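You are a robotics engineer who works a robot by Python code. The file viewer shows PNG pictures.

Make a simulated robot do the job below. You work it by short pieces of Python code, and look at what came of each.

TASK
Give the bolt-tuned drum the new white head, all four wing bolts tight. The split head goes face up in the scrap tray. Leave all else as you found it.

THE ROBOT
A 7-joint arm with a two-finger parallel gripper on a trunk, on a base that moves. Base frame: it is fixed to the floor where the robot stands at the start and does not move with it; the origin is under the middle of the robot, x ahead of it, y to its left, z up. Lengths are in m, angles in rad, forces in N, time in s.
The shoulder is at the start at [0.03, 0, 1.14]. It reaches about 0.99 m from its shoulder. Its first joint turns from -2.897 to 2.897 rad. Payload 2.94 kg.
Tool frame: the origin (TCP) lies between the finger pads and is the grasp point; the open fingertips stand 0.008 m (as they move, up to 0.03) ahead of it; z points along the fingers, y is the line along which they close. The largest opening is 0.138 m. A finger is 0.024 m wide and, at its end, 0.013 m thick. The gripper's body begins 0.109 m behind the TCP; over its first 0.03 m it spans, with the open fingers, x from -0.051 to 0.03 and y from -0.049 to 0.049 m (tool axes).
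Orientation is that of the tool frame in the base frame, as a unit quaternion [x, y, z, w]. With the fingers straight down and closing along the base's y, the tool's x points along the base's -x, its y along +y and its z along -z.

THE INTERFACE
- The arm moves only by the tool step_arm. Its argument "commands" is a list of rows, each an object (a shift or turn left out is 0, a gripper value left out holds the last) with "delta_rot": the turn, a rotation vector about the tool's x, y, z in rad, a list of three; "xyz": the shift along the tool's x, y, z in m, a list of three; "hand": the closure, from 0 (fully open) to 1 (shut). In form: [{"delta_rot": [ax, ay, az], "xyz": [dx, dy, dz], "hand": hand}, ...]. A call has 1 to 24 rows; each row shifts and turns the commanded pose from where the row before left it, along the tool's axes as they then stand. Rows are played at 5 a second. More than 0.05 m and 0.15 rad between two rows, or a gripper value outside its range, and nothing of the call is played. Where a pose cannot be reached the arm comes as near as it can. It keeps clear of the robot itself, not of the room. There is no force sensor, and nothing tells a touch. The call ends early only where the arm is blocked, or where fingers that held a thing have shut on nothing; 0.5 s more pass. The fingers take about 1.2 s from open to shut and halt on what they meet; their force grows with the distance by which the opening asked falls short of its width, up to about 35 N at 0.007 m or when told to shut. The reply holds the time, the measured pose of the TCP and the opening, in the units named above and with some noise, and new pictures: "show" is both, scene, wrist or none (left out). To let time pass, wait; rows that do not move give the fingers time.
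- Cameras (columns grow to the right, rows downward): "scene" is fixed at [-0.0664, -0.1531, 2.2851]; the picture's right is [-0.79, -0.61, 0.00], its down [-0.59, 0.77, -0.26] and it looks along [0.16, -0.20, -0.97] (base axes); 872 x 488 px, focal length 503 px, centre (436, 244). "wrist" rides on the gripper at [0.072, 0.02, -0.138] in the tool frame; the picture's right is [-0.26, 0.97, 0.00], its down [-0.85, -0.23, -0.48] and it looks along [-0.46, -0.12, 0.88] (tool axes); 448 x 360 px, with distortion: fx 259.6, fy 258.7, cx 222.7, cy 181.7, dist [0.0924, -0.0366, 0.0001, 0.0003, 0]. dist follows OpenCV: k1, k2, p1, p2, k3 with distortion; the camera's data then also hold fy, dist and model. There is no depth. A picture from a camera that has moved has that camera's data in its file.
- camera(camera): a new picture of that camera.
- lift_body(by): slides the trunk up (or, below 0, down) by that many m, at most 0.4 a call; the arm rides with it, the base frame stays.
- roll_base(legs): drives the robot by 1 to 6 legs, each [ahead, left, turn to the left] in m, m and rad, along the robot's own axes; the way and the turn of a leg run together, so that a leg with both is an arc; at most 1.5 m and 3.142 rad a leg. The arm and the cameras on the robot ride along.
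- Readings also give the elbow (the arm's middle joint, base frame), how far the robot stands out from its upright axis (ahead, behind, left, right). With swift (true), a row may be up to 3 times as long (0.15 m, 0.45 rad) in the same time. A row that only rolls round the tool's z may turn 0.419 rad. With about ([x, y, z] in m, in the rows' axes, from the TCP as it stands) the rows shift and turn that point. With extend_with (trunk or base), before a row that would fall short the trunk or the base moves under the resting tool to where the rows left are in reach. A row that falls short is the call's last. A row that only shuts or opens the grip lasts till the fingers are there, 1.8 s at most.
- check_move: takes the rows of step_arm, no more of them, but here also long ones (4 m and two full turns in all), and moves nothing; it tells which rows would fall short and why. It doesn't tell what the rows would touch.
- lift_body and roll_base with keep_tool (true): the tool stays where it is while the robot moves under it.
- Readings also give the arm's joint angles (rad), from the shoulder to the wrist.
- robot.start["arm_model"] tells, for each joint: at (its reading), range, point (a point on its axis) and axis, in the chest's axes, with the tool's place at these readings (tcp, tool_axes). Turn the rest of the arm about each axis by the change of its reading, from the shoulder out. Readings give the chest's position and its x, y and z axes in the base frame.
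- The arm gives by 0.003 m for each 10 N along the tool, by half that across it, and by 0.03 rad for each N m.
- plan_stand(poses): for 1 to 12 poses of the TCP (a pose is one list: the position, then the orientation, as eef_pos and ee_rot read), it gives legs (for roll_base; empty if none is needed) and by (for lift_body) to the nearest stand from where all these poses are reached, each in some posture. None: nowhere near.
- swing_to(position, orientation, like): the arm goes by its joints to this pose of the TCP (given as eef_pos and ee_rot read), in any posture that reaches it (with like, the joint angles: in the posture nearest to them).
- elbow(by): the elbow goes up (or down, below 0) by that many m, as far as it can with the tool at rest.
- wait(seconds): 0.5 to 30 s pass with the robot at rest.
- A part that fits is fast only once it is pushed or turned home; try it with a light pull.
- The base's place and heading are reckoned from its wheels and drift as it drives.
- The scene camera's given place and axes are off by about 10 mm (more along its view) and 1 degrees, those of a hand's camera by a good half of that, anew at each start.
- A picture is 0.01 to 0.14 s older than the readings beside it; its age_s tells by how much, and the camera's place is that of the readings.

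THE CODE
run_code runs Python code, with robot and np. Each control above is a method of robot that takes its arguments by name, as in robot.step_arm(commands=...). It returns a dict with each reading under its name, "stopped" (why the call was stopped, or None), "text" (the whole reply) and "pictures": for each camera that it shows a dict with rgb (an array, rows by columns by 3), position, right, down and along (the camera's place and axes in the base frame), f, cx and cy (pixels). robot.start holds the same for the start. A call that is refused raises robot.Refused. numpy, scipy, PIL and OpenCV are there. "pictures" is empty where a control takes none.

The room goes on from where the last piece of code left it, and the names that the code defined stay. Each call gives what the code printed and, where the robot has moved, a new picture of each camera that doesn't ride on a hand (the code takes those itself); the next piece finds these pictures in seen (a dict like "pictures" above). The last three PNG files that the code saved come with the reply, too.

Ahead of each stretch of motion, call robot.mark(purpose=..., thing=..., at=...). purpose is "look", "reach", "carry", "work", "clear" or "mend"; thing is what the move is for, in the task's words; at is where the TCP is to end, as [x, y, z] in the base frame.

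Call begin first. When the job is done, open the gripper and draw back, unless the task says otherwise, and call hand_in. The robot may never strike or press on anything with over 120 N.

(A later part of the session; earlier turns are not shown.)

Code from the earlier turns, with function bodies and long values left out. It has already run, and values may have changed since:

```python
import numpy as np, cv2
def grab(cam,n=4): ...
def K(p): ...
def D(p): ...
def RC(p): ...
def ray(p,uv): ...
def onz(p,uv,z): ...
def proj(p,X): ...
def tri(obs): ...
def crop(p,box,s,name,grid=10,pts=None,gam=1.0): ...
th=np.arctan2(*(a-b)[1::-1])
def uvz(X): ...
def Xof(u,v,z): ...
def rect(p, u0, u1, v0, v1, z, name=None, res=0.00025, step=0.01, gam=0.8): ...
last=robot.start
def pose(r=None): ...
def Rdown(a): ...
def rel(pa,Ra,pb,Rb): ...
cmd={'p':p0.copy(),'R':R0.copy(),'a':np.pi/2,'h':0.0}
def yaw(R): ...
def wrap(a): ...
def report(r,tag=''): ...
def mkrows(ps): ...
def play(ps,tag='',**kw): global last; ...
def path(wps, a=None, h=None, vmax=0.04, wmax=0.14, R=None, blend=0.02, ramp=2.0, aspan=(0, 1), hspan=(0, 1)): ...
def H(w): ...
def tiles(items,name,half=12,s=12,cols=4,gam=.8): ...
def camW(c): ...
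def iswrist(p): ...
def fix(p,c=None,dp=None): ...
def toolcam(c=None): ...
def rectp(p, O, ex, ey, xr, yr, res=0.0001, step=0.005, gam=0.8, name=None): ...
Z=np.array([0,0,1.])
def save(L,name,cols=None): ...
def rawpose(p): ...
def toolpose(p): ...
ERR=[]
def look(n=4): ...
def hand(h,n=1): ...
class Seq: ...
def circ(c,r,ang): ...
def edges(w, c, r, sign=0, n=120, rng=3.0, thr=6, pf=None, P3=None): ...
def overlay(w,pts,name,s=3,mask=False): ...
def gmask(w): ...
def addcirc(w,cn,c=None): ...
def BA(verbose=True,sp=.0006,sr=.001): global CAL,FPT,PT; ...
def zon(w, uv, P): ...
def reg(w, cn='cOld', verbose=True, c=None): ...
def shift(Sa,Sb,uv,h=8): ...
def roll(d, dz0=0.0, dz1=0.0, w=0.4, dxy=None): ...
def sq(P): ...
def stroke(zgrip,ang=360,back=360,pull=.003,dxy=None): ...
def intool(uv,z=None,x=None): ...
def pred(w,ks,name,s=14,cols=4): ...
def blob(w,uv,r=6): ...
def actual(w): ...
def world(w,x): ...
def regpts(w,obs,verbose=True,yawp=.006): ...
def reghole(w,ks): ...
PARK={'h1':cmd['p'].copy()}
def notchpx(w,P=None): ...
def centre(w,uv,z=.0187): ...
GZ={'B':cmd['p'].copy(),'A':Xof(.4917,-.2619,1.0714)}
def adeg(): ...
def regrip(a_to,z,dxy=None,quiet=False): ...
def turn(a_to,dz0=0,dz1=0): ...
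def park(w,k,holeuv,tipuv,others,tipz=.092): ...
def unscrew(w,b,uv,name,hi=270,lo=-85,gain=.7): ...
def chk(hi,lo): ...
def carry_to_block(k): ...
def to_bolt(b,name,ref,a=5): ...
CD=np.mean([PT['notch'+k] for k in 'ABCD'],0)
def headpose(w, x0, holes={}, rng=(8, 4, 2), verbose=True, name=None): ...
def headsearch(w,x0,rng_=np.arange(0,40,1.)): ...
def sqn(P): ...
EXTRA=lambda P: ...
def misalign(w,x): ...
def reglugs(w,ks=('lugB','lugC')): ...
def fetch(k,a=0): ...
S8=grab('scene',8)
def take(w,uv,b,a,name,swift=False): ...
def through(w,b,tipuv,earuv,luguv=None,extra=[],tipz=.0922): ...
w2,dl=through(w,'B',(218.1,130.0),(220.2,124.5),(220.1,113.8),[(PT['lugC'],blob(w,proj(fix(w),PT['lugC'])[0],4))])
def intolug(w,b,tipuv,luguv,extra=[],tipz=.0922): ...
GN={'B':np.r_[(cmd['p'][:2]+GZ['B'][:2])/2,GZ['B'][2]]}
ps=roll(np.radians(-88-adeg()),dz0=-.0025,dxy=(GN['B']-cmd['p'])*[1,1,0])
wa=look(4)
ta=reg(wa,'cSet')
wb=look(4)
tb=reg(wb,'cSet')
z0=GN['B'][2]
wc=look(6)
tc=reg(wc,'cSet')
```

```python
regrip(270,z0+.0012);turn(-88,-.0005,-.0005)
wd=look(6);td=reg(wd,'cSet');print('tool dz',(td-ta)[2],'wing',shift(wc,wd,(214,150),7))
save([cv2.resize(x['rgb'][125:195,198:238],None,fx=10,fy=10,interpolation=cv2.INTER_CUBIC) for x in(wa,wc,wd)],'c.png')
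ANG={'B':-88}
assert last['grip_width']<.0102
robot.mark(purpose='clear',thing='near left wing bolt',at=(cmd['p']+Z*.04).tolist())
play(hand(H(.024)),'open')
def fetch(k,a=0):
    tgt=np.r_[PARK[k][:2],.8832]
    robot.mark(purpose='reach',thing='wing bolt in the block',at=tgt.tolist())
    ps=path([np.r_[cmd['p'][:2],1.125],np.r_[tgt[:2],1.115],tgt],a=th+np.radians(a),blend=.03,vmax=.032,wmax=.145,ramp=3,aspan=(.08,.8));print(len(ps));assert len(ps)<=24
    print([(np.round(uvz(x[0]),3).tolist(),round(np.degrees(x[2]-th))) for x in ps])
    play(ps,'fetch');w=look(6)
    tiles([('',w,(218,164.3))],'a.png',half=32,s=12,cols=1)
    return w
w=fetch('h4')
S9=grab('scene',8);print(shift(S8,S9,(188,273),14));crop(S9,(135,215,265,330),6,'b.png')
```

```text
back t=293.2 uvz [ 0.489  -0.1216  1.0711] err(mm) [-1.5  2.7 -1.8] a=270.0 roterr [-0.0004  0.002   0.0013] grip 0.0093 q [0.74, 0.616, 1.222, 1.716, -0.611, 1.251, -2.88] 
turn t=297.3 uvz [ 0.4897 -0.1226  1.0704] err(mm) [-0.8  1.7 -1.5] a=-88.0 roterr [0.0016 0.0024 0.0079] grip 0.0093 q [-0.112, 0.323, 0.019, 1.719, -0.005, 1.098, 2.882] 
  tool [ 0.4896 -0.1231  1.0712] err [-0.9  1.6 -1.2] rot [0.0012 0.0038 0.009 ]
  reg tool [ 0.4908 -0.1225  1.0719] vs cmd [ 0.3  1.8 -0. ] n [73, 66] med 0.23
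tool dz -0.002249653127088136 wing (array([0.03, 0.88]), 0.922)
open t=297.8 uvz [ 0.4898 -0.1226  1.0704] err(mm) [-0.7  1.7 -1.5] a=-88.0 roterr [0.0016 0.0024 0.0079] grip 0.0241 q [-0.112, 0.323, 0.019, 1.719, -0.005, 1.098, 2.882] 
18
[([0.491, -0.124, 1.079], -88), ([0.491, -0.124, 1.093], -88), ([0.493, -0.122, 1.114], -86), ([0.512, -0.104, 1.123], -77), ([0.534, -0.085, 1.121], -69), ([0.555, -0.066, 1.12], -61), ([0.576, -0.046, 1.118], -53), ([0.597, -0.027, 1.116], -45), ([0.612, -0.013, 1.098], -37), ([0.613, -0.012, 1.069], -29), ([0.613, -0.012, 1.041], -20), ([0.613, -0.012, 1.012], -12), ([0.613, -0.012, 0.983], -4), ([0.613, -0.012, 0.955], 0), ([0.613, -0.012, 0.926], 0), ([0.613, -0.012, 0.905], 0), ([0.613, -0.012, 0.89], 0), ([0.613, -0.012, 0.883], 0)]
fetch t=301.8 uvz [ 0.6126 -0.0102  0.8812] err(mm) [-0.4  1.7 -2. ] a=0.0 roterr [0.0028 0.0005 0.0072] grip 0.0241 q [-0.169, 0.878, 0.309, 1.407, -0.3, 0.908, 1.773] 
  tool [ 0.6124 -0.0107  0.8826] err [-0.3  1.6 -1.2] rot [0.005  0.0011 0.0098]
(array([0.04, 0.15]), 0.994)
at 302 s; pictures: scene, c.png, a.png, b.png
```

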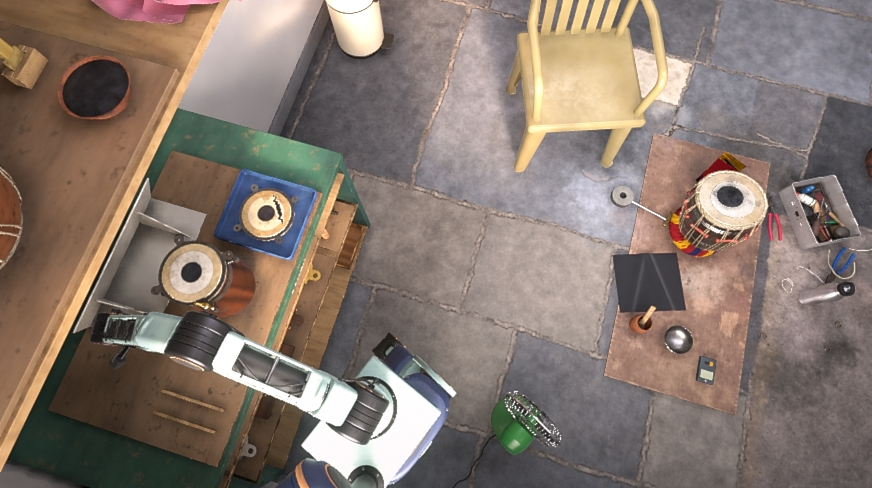

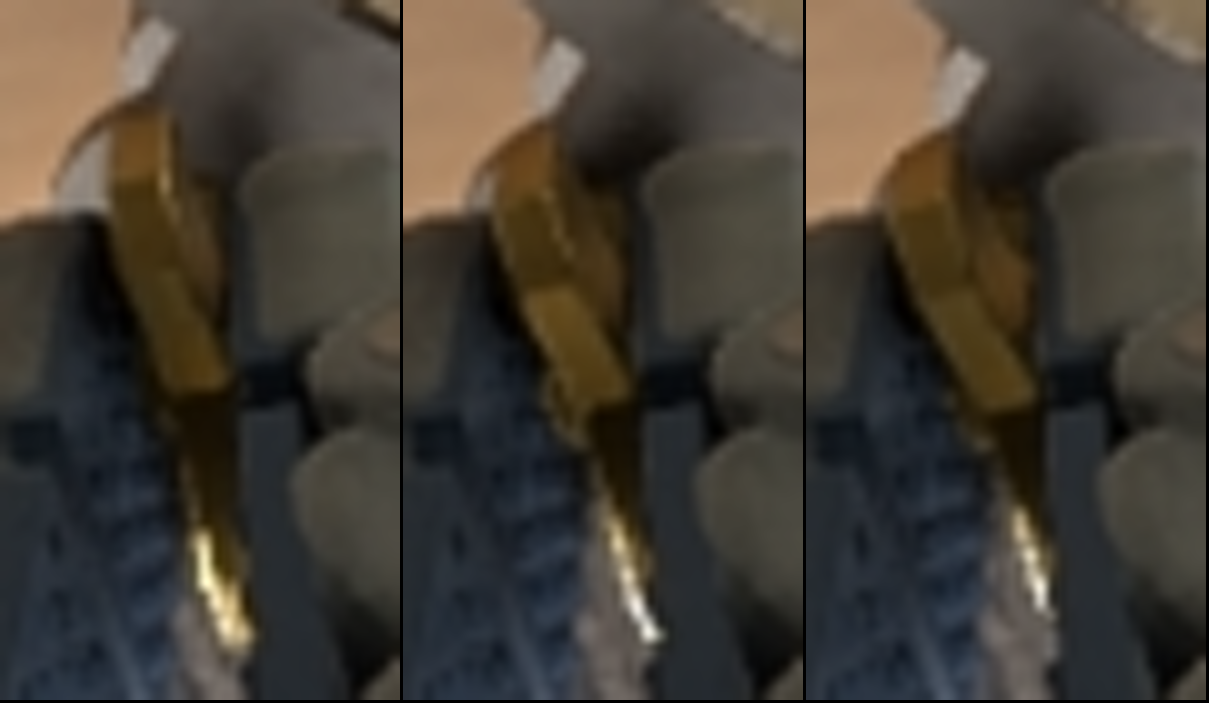

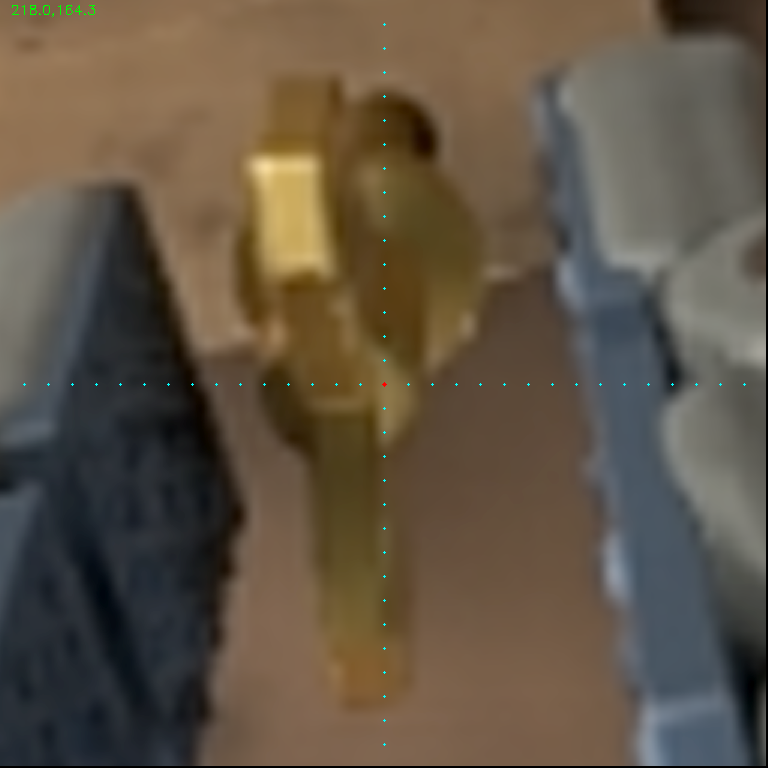

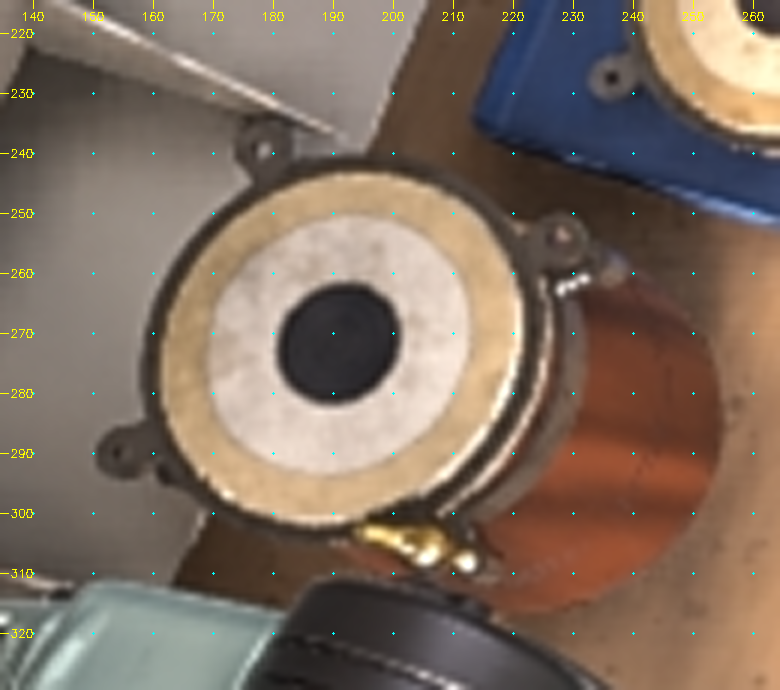

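```python
def take(w,uv,b,a,name,gy=.3):
    x=intool(uv,z=.0185);print('  notch',np.round(x*1e3,1));d=cmd['R']@(x*[.6,gy,0])
    with Seq() as s:
        s.add([(cmd['p']+d,cmd['R'].copy(),cmd['a'],H(.017))]);s.add(hand(1.))
    play(s.ps,'grip');assert .007<last['grip_width']<.012
    tgt=np.r_[GZ[b][:2],1.142]
    robot.mark(purpose='carry',thing='wing bolt into the '+name+' ear and lug',at=(GZ[b]+Z*.004).tolist())
    ps=path([np.r_[cmd['p'][:2],1.158]]+VIA.get(b,[])+[np.r_[tgt[:2],1.16],tgt],a=th+np.radians(a),blend=.035,vmax=.03,wmax=.147,ramp=3.5,aspan=(.07,.99));print(len(ps));assert len(ps)<=24
    play(ps,'carry');w=look(8);reg(w,'cSet')
    P=[np.r_[PT['notch'+b][:2],CD[2]],np.r_[PT['notch'+b][:2],PT['lugB'][2]]];print(proj(fix(w),P))
    crop(w,(198,98,238,172),16,'a.png',grid=5,gam=.7);crop(w,(0,0,448,360),2,'b.png',grid=20)
    return w
VIA={'A':[Xof(.435,-.125,1.165)]}
for k in 'AD': PT['lug'+k]=np.r_[PT['notch'+k][:2],PT['lugB'][2]]
w=take(w,(214.3,166.3),'D',150,'far right')
```

```text
notch [-0.8 -2.8 18.5]
grip t=302.8 uvz [ 0.612  -0.0118  0.8812] err(mm) [-0.2  0.6 -2. ] a=0.0 roterr [0.0039 0.0022 0.0028] grip 0.0097 q [-0.166, 0.876, 0.311, 1.412, -0.3, 0.904, 1.766] 
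23
carry t=307.9 uvz [ 0.6299 -0.2576  1.14  ] err(mm) [-0.9  1.6 -2. ] a=150.0 roterr [0.0002 0.0028 0.006 ] grip 0.0097 q [0.199, 0.995, 0.757, 0.478, -0.632, 1.777, -1.278] 
  tool [ 0.6298 -0.2583  1.1416] err [-1.   1.1 -0.8] rot [0.0009 0.004  0.0055]
  reg tool [ 0.6296 -0.2588  1.1419] vs cmd [-1.2  0.4 -0.1] n [120, 120] med 0.15
[[219.1443 125.3224]
 [219.5173 114.8717]]
at 308 s; pictures: scene, a.png, b.png
```

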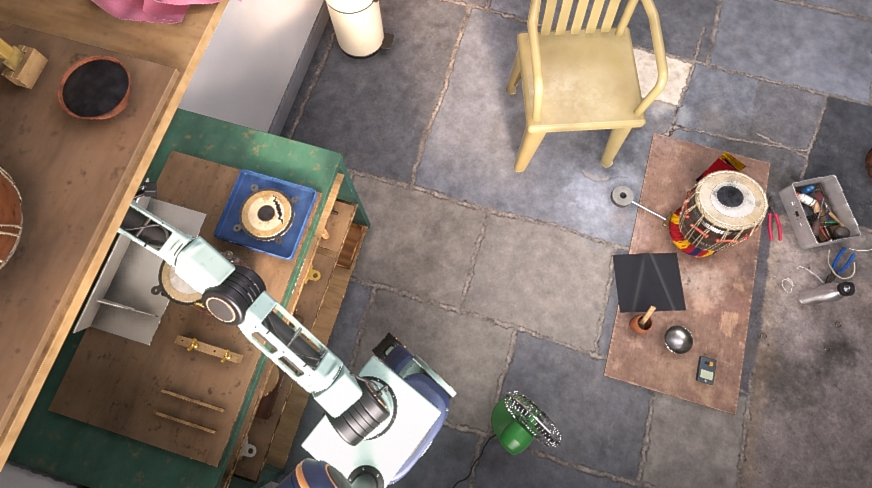

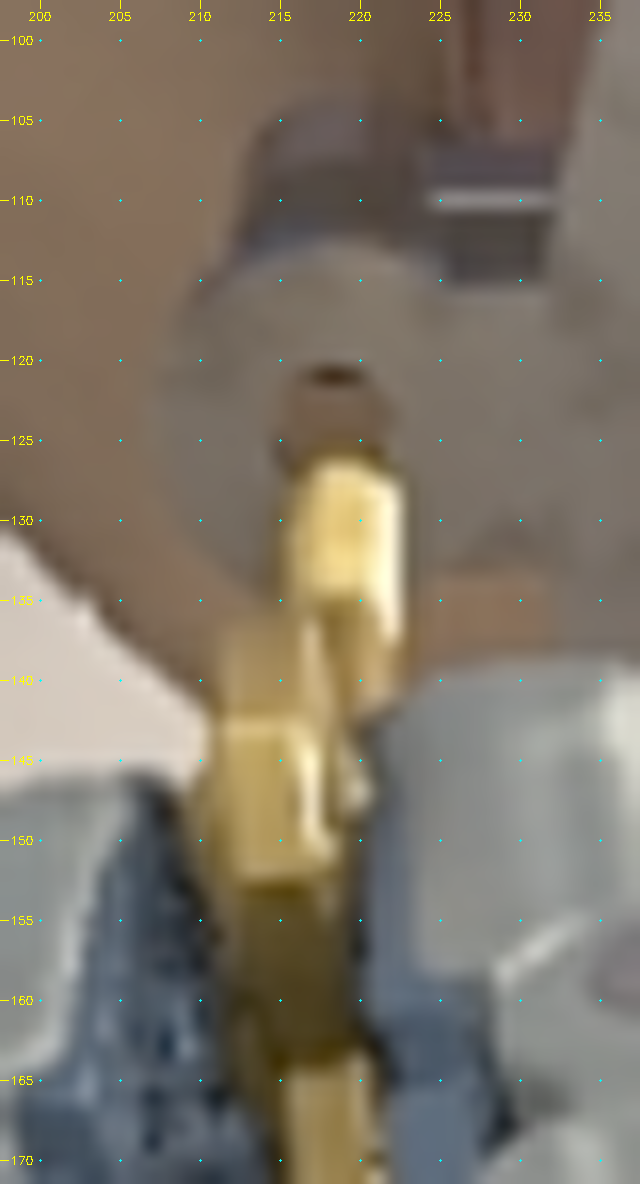

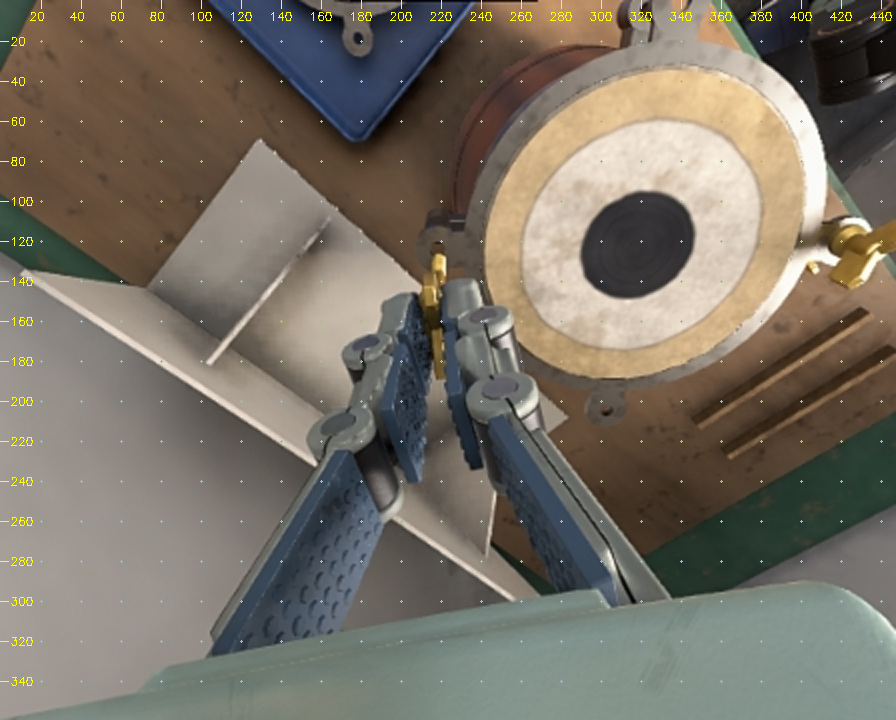

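```python
w2,dl=through(w,'D',(219.1,129.3),(218.4,124.1),(218.9,114.3))
crop(w2,(0,0,448,360),2,'b.png',grid=20)
```

```text
reg tool [ 0.6296 -0.2578  1.1416] vs cmd [-1.2  1.4 -0.4] yaw -0.0 res [0.01 0.  ]
  ear-tip [  1.   -0.3 -18.3] lug-tip [  1.4   0.2 -58.2]
ear t=309.4 uvz [ 0.6293 -0.2576  1.1139] err(mm) [-2.6  1.6 -2.1] a=150.0 roterr [-0.0013  0.0015  0.006 ] grip 0.0097 q [0.248, 0.976, 0.761, 0.621, -0.614, 1.681, -1.239] 
  tool [ 0.6307 -0.2581  1.115 ] err [-1.5  1.5 -1.9] rot [-0.001   0.0034  0.0052]
  reg tool [ 0.6309 -0.2582  1.1157] vs cmd [-1.   1.  -0.3] n [120, 120] med 0.17
[[219.1878 132.3473]
 [219.5129 120.1238]]
at 309 s; pictures: scene, a.png, b.png
```

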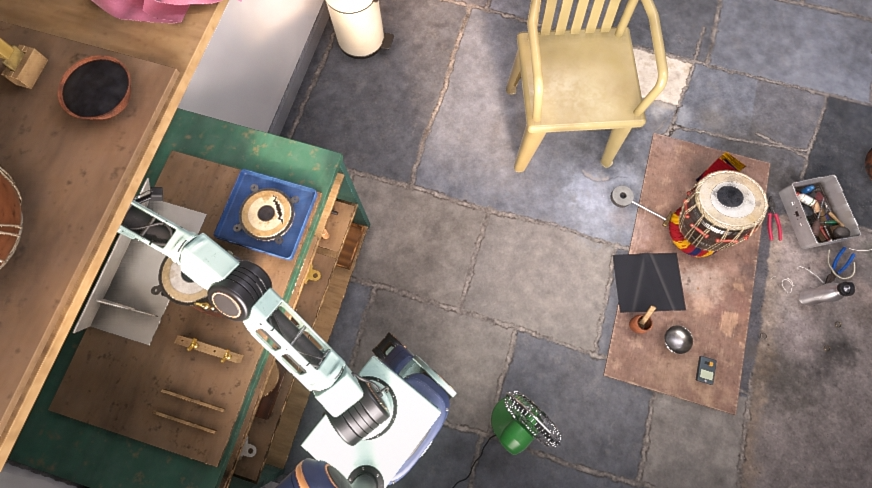

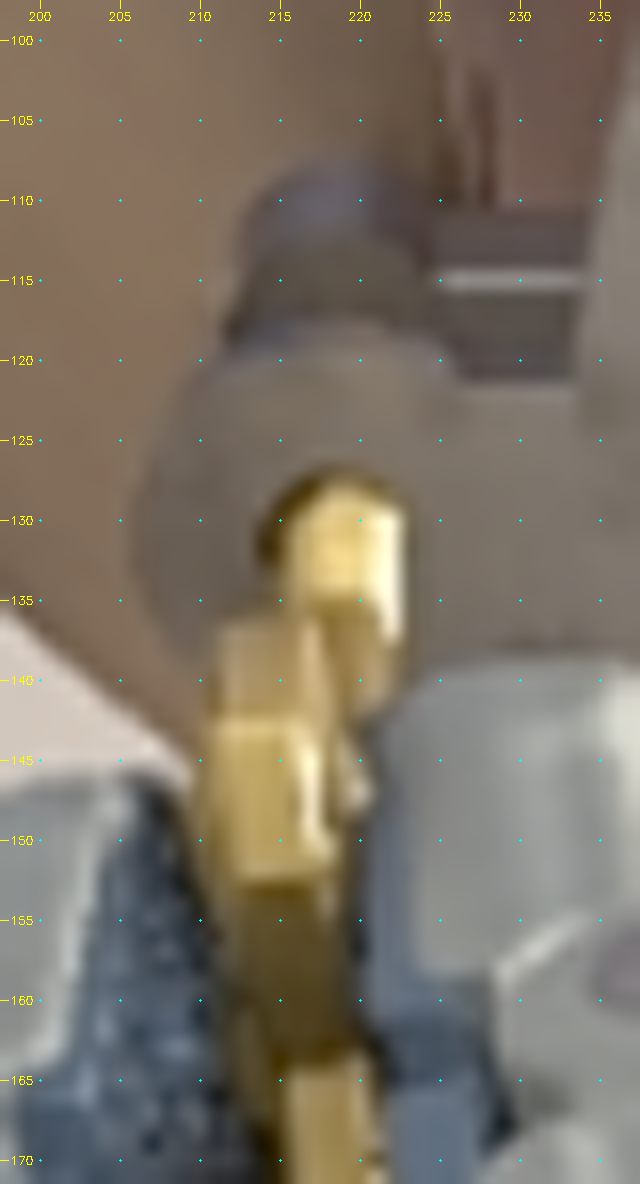

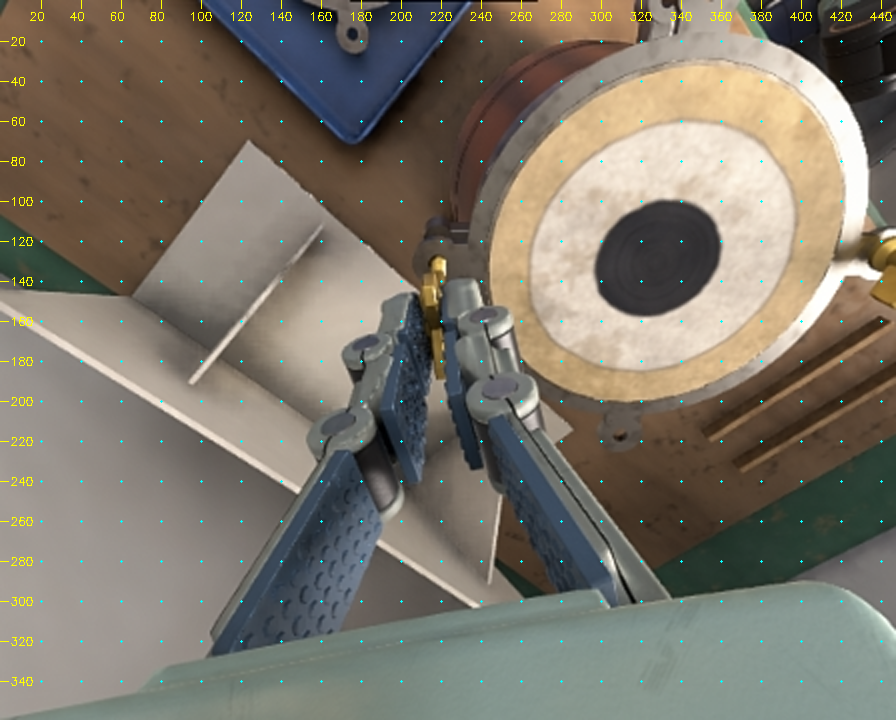

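```python
w3=intolug(w2,'D',(219.1,129.3),(218.7,119.5))
```

```text
reg tool [ 0.6309 -0.2571  1.1153] vs cmd [-1.   2.2 -0.7] yaw 0.0 res [0.01 0.01]
  lug-tip [  0.3  -0.7 -31.8]
lug t=311.2 uvz [ 0.6315 -0.2585  1.0734] err(mm) [-0.6  1.3 -2.1] a=150.0 roterr [0.0002 0.0028 0.006 ] grip 0.0097 q [0.291, 0.972, 0.756, 0.766, -0.604, 1.562, -1.203] 
  tool [ 0.6311 -0.2587  1.0747] err [-1.1  1.5 -1.7] rot [0.0006 0.0032 0.0063]
  reg tool [ 0.6313 -0.2591  1.0767] vs cmd [-0.8  0.7  1.2] n [120, 120] med 0.19
wing in hand (array([-0.02,  0.42]), 0.902)
at 311 s; pictures: scene, a.png, b.png
```

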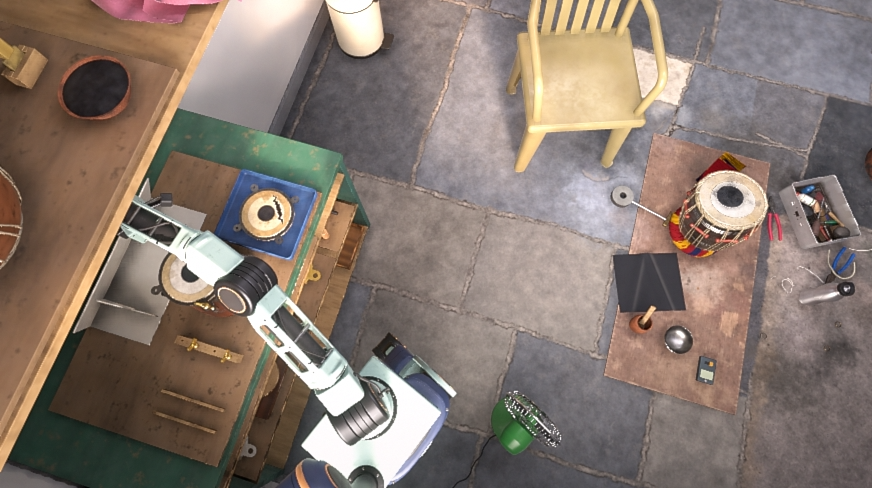

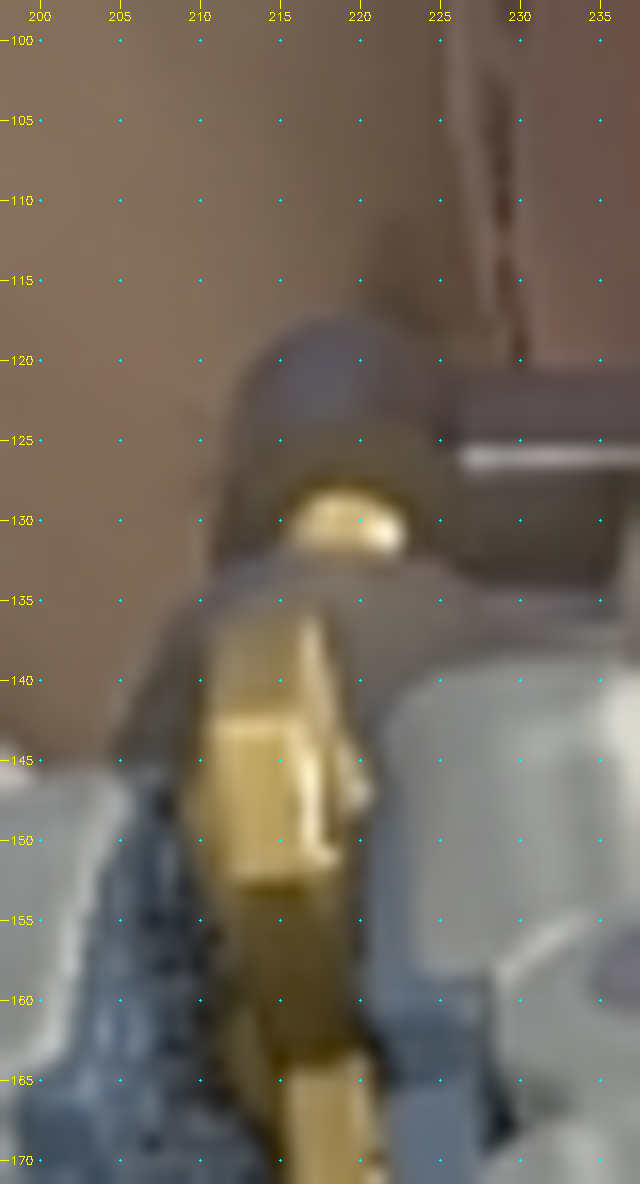

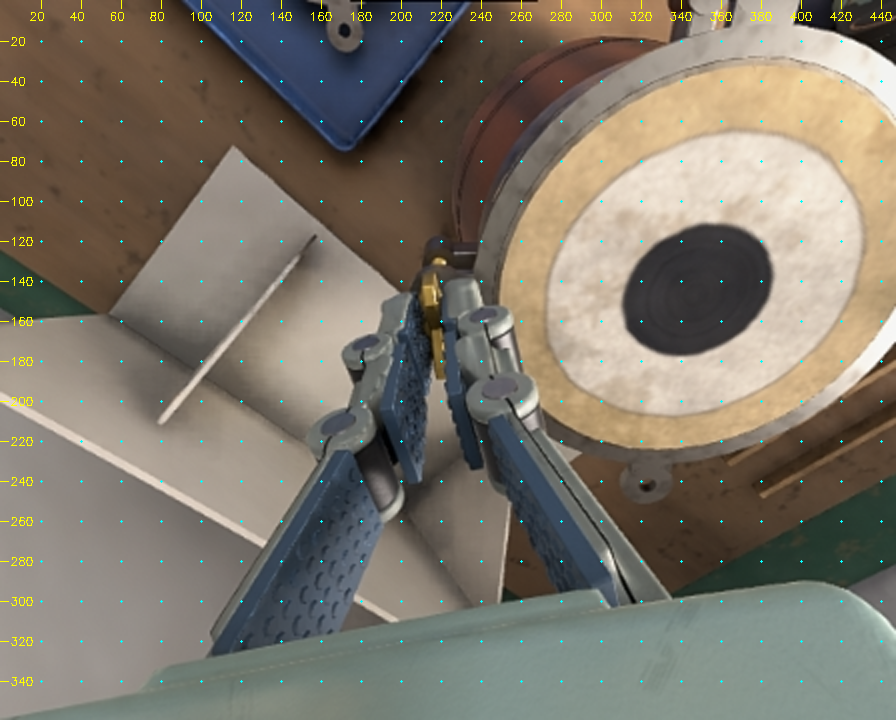

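```python
def rundown(b,name,hi,lo,end):
    robot.mark(purpose='work',thing='screw in '+name+' wing bolt',at=GZ[b].tolist())
    GN[b]=np.r_[(cmd['p'][:2]*.3+GZ[b][:2]*.7),GZ[b][2]];z0=GN[b][2]
    ps=roll(np.radians(lo-adeg()),dz0=-.0025,dz1=.0045,dxy=(GN[b]-cmd['p'])*[1,1,0]);c=robot.check_move(commands=mkrows(ps))['text'];assert c.startswith('every'),c
    play(ps,'start');wa=look(4);ta=reg(wa,'cSet')
    assert ERR[-1][2]<-.002 and ta[2]-cmd['p'][2]<-.0015,'thread not caught?'
    for i,e in enumerate((lo,lo,end)):
        regrip(hi,z0+.0032-i*.001);turn(e,-.0005,-.0005);assert last['grip_width']<.0105
    wd=look(6);td=reg(wd,'cSet');ANG[b]=end
    save([cv2.resize(x['rgb'][115:195,198:238],None,fx=10,fy=10,interpolation=cv2.INTER_CUBIC) for x in(wa,wd)],'c.png')
    return wd
wdD=rundown('D','far right',250,-105,-60)
```

```text
start t=314.4 uvz [ 0.6298 -0.2581  1.0719] err(mm) [-1.4  1.2 -5.6] a=-105.0 roterr [ 0.0003 -0.006   0.0076] grip 0.0093 q [0.026, 0.881, 0.0, 0.777, 0.0, 1.487, 3.019] 
  tool [ 0.63   -0.2585  1.0749] err [-1.5  0.9 -5.1] rot [ 0.0009 -0.0049  0.0092]
  reg tool [ 0.6288 -0.2611  1.0735] vs cmd [-2.4 -1.7 -4. ] n [11, 30] med 0.18
back t=319.9 uvz [ 0.6294 -0.2587  1.0723] err(mm) [-1.8  0.7 -2.6] a=250.0 roterr [0.     0.     0.0044] grip 0.0093 q [0.353, 1.016, 0.948, 0.784, -0.761, 1.593, -2.896] 
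turn t=324.3 uvz [ 0.6307 -0.2582  1.0714] err(mm) [-0.6  1.1 -2.5] a=-105.0 roterr [0.0039 0.0022 0.0016] grip 0.0093 q [0.007, 0.878, -0.049, 0.789, 0.042, 1.475, 2.995] 
back t=329.9 uvz [ 0.6298 -0.2598  1.0728] err(mm) [-1.4 -0.5 -1.1] a=250.0 roterr [ 0.     -0.002   0.0064] grip 0.0098 q [0.346, 1.021, 0.949, 0.77, -0.768, 1.604, -2.896] 
turn t=333.9 uvz [ 0.6293 -0.259   1.0724] err(mm) [-1.9  0.4 -0.5] a=-105.0 roterr [0.004  0.0002 0.0016] grip 0.0098 q [0.017, 0.883, -0.026, 0.775, 0.024, 1.485, 3.002] 
back t=340.4 uvz [ 0.63   -0.2594  1.0724] err(mm) [-1.2  0.  -0.5] a=250.0 roterr [-0.002   0.002  -0.0016] grip 0.0098 q [0.347, 1.014, 0.935, 0.78, -0.756, 1.59, -2.902] 
turn t=344.0 uvz [ 0.6312 -0.2604  1.071 ] err(mm) [ 0.  -1.  -0.9] a=-60.0 roterr [0.001  0.0071 0.0047] grip 0.0098 q [0.063, 0.88, 0.089, 0.789, -0.063, 1.473, 2.257] 
  tool [ 0.6306 -0.2589  1.0717] err [-0.3  0.1 -0.4] rot [0.0023 0.0084 0.0059]
  reg tool [ 0.6296 -0.2605  1.0726] vs cmd [-1.6 -1.1  0.6] n [105, 80] med 0.18
at 344 s; pictures: scene, c.png
```

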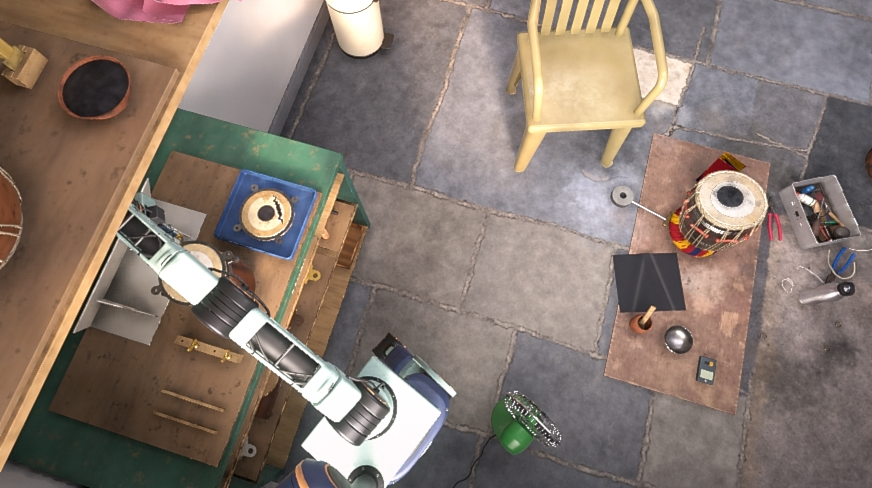

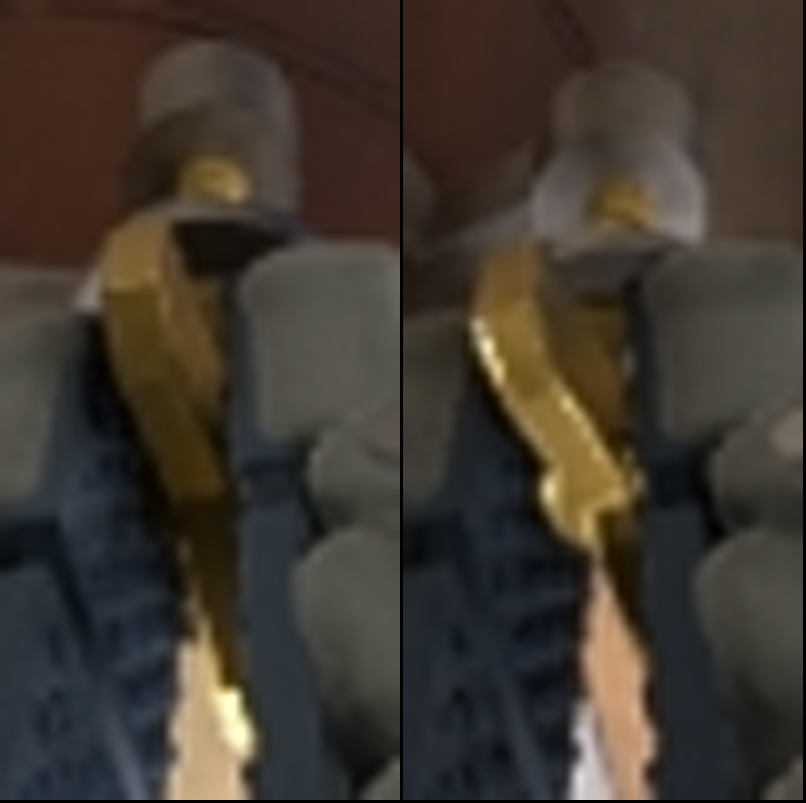

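```python
robot.mark(purpose='clear',thing='far right wing bolt',at=(cmd['p']+Z*.04).tolist())
play(hand(H(.024)),'open')
w=fetch('h1')
S9=grab('scene',8);print(shift(S8,S9,(188,273),14));crop(S9,(135,215,265,330),6,'b.png')
```

```text
open t=344.5 uvz [ 0.6295 -0.2567  1.0703] err(mm) [-1.7  2.7 -1.6] a=-60.0 roterr [ 0.0035 -0.0028  0.0065] grip 0.0238 q [0.059, 0.881, 0.087, 0.789, -0.066, 1.478, 2.262] 
21
[([0.631, -0.259, 1.08], -60), ([0.631, -0.259, 1.095], -60), ([0.628, -0.254, 1.117], -60), ([0.611, -0.23, 1.124], -55), ([0.594, -0.204, 1.123], -50), ([0.576, -0.178, 1.122], -46), ([0.558, -0.152, 1.121], -41), ([0.541, -0.127, 1.12], -37), ([0.523, -0.101, 1.119], -32), ([0.506, -0.075, 1.118], -27), ([0.488, -0.05, 1.116], -23), ([0.471, -0.024, 1.112], -18), ([0.464, -0.013, 1.086], -13), ([0.464, -0.013, 1.055], -9), ([0.464, -0.013, 1.023], -4), ([0.464, -0.013, 0.992], 0), ([0.464, -0.013, 0.961], 0), ([0.464, -0.013, 0.93], 0), ([0.464, -0.013, 0.907], 0), ([0.464, -0.013, 0.891], 0), ([0.464, -0.013, 0.883], 0)]
fetch t=349.2 uvz [ 0.4629 -0.0123  0.8816] err(mm) [-0.8  0.9 -1.6] a=0.0 roterr [ 0.0044 -0.0006  0.0045] grip 0.0238 q [-0.133, 0.564, 0.279, 2.019, -0.267, 0.593, 1.803] 
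  tool [ 0.4629 -0.0118  0.8829] err [-0.6  2.  -0.6] rot [ 0.0015 -0.002   0.0065]
(array([-0.02,  0.24]), 0.994)
at 349 s; pictures: scene, a.png, b.png
```

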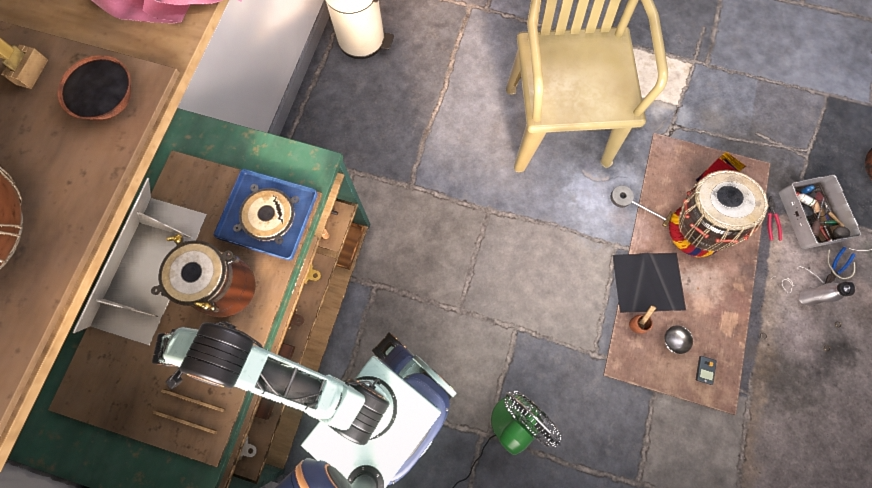

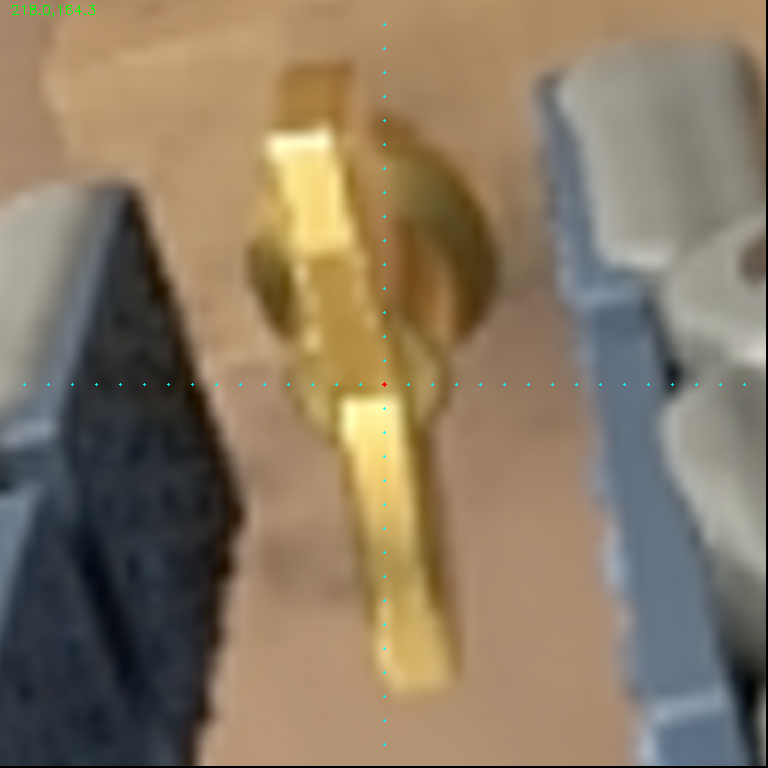

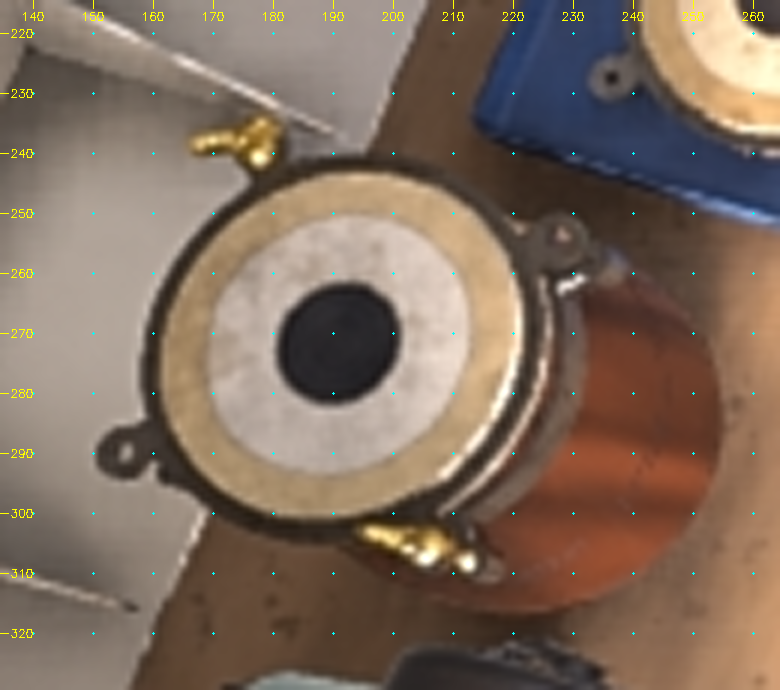

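```python
PT['cSet']=PT['cSet']+Xof(-.0001,.0005,0)
w=take(w,(216.8,165.2),'A',136,'near right')
```

```text
notch [-0.4 -0.9 18.5]
grip t=350.1 uvz [ 0.462  -0.0114  0.8812] err(mm) [-1.4  2.1 -2. ] a=0.0 roterr [ 0.0044 -0.0006  0.0045] grip 0.009 q [-0.129, 0.562, 0.279, 2.023, -0.267, 0.592, 1.799] 
22
carry t=354.9 uvz [ 0.4909 -0.2615  1.1416] err(mm) [-0.8  0.4 -0.4] a=136.0 roterr [0.0033 0.0022 0.0017] grip 0.009 q [0.531, 0.466, 0.586, 1.374, -0.26, 1.374, -1.107] 
  tool [ 0.4909 -0.2613  1.142 ] err [-0.5  0.5  0.1] rot [0.0021 0.0019 0.0045]
  reg tool [ 0.4898 -0.2617  1.144 ] vs cmd [-1.9  0.2  2. ] n [0, 35] med 0.13
[[218.9689 126.0198]
 [219.38   115.4941]]
at 355 s; pictures: scene, a.png, b.png
```

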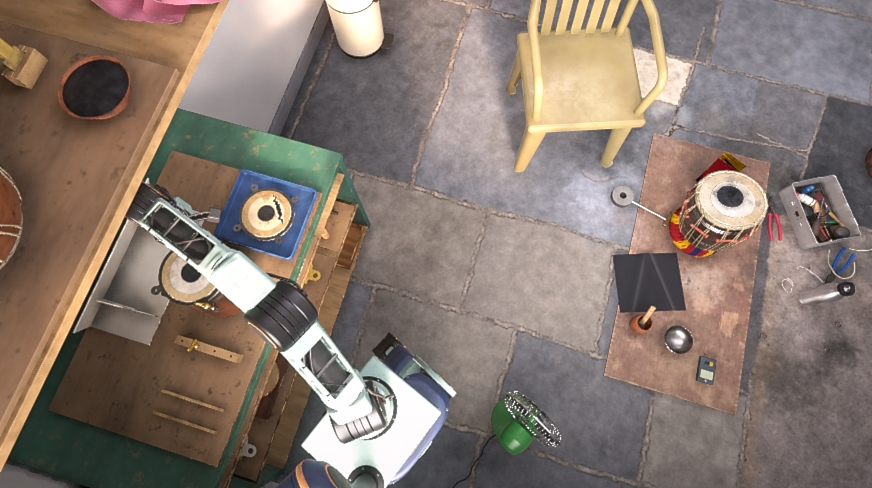

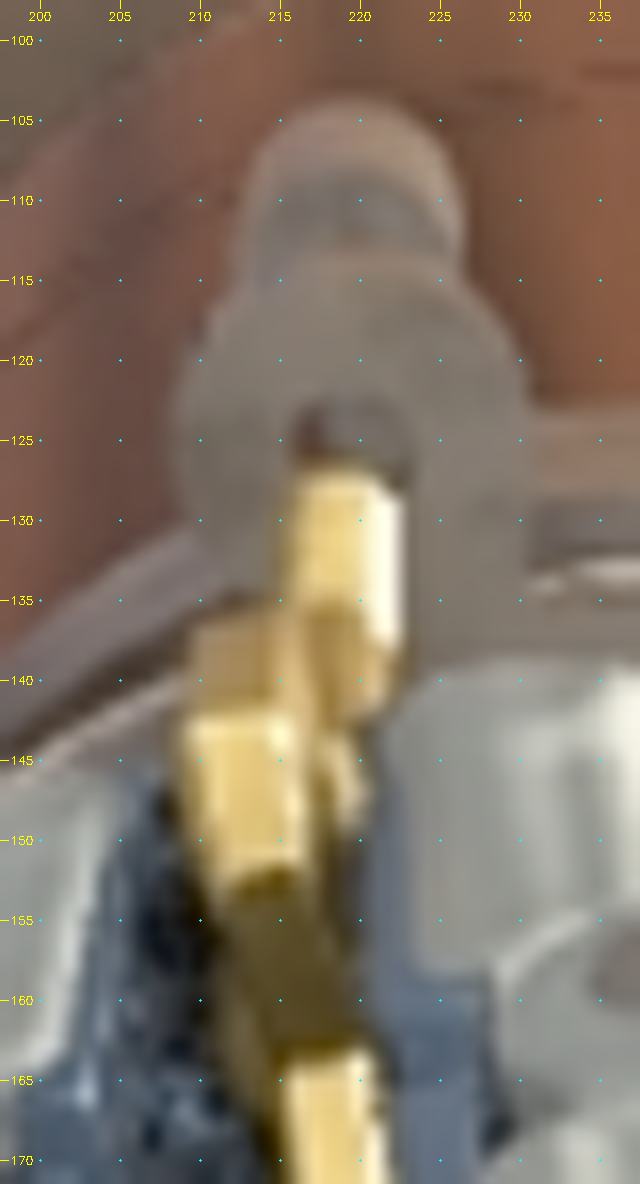

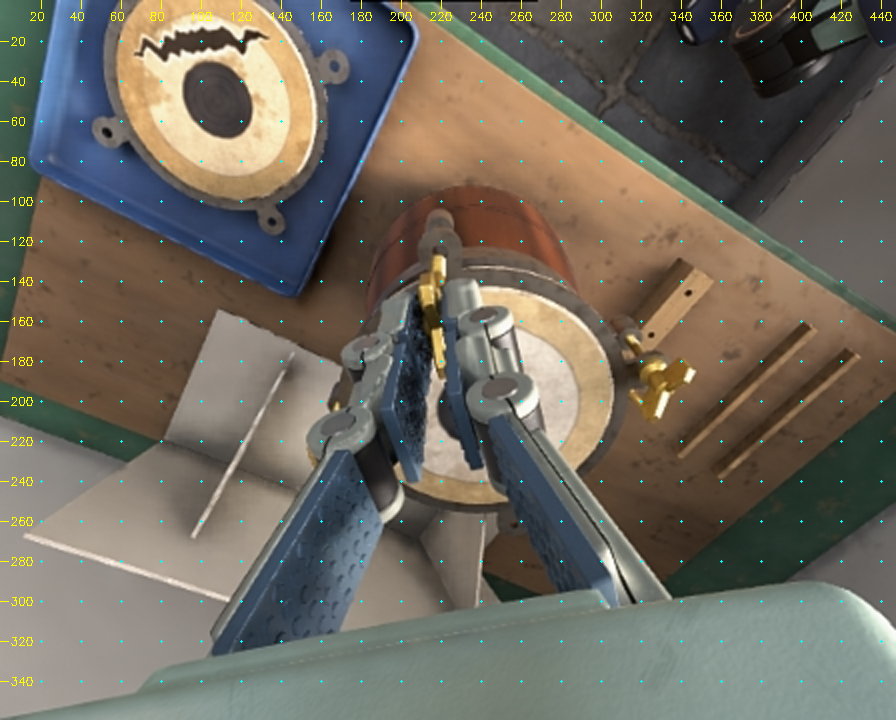

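```python
w2,dl=through(w,'A',(218.9,129.9),(219.4,125.4),(219.5,114.6))
crop(w2,(0,0,448,360),2,'b.png',grid=20)
```

```text
reg tool [ 0.4912 -0.2611  1.1421] vs cmd [-0.5  0.8  0.1] yaw 0.0 res [0. 0.]
  ear-tip [  1.1   1.  -18.8] lug-tip [  1.    0.6 -58.7]
ear t=356.3 uvz [ 0.4906 -0.2585  1.1153] err(mm) [-2.   2.7 -0.7] a=136.0 roterr [0.0061 0.0016 0.0061] grip 0.009 q [0.529, 0.476, 0.578, 1.435, -0.265, 1.306, -1.094] 
  tool [ 0.4913 -0.2598  1.1159] err [-1.6  2.  -0.2] rot [0.0042 0.0019 0.0084]
  reg tool [ 0.49   -0.2597  1.118 ] vs cmd [-2.6  1.5  2. ] n [0, 34] med 0.16
[[217.0946 133.2145]
 [217.8527 120.9019]]
at 356 s; pictures: scene, a.png, b.png
```

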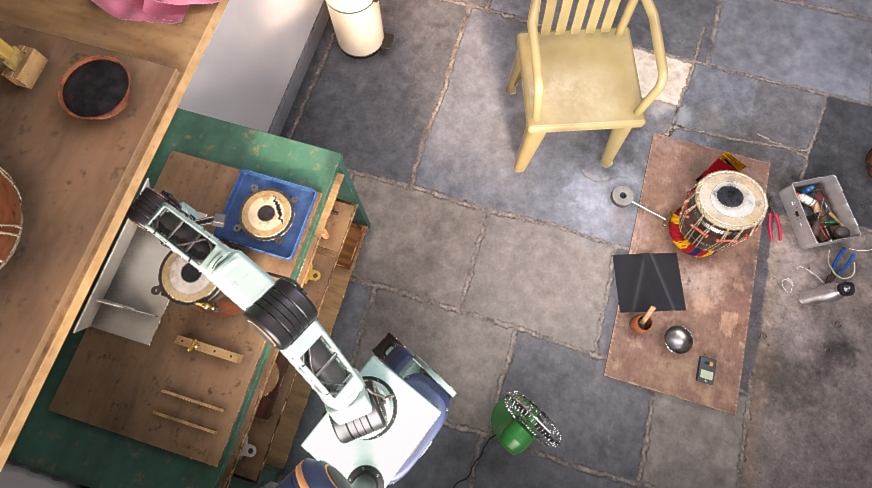

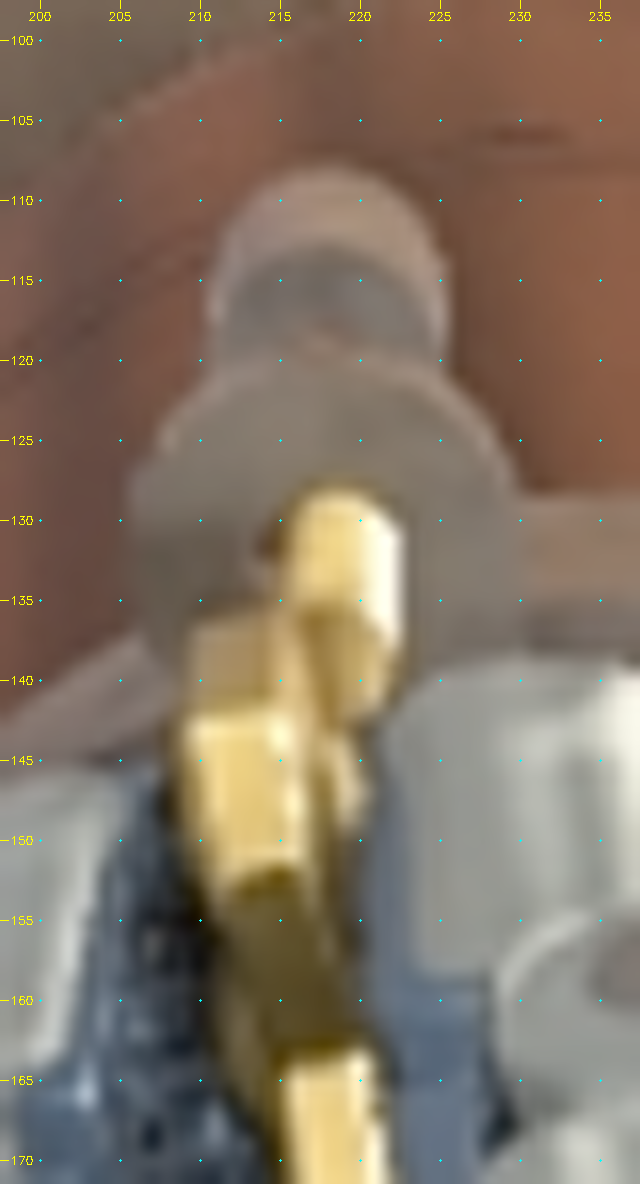

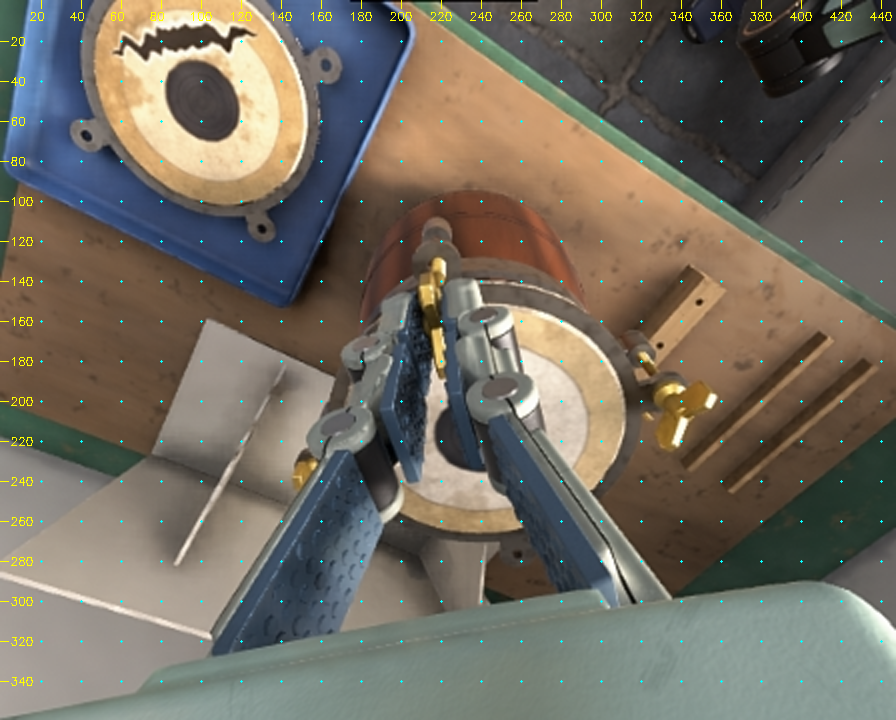

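```python
w3=intolug(w2,'A',(218.9,129.9),(218.0,120.0))
```

```text
reg tool [ 0.4914 -0.2591  1.116 ] vs cmd [-1.2  2.1 -0. ] yaw 0.0 res [0.01 0.  ]
  lug-tip [  0.6  -1.2 -32.5]
lug t=358.2 uvz [ 0.4915 -0.2604  1.0753] err(mm) [-1.6  1.8 -0.2] a=136.0 roterr [0.0061 0.0016 0.0061] grip 0.009 q [0.524, 0.51, 0.562, 1.504, -0.284, 1.208, -1.08] 
  tool [ 0.4922 -0.261   1.0754] err [-0.9  1.7 -0.3] rot [0.0048 0.0014 0.0065]
  reg tool [ 0.492  -0.2599  1.0755] vs cmd [-1.2  2.3  0. ] n [7, 35] med 0.15
wing in hand (array([0.01, 0.07]), 0.996)
at 358 s; pictures: scene, a.png, b.png
```

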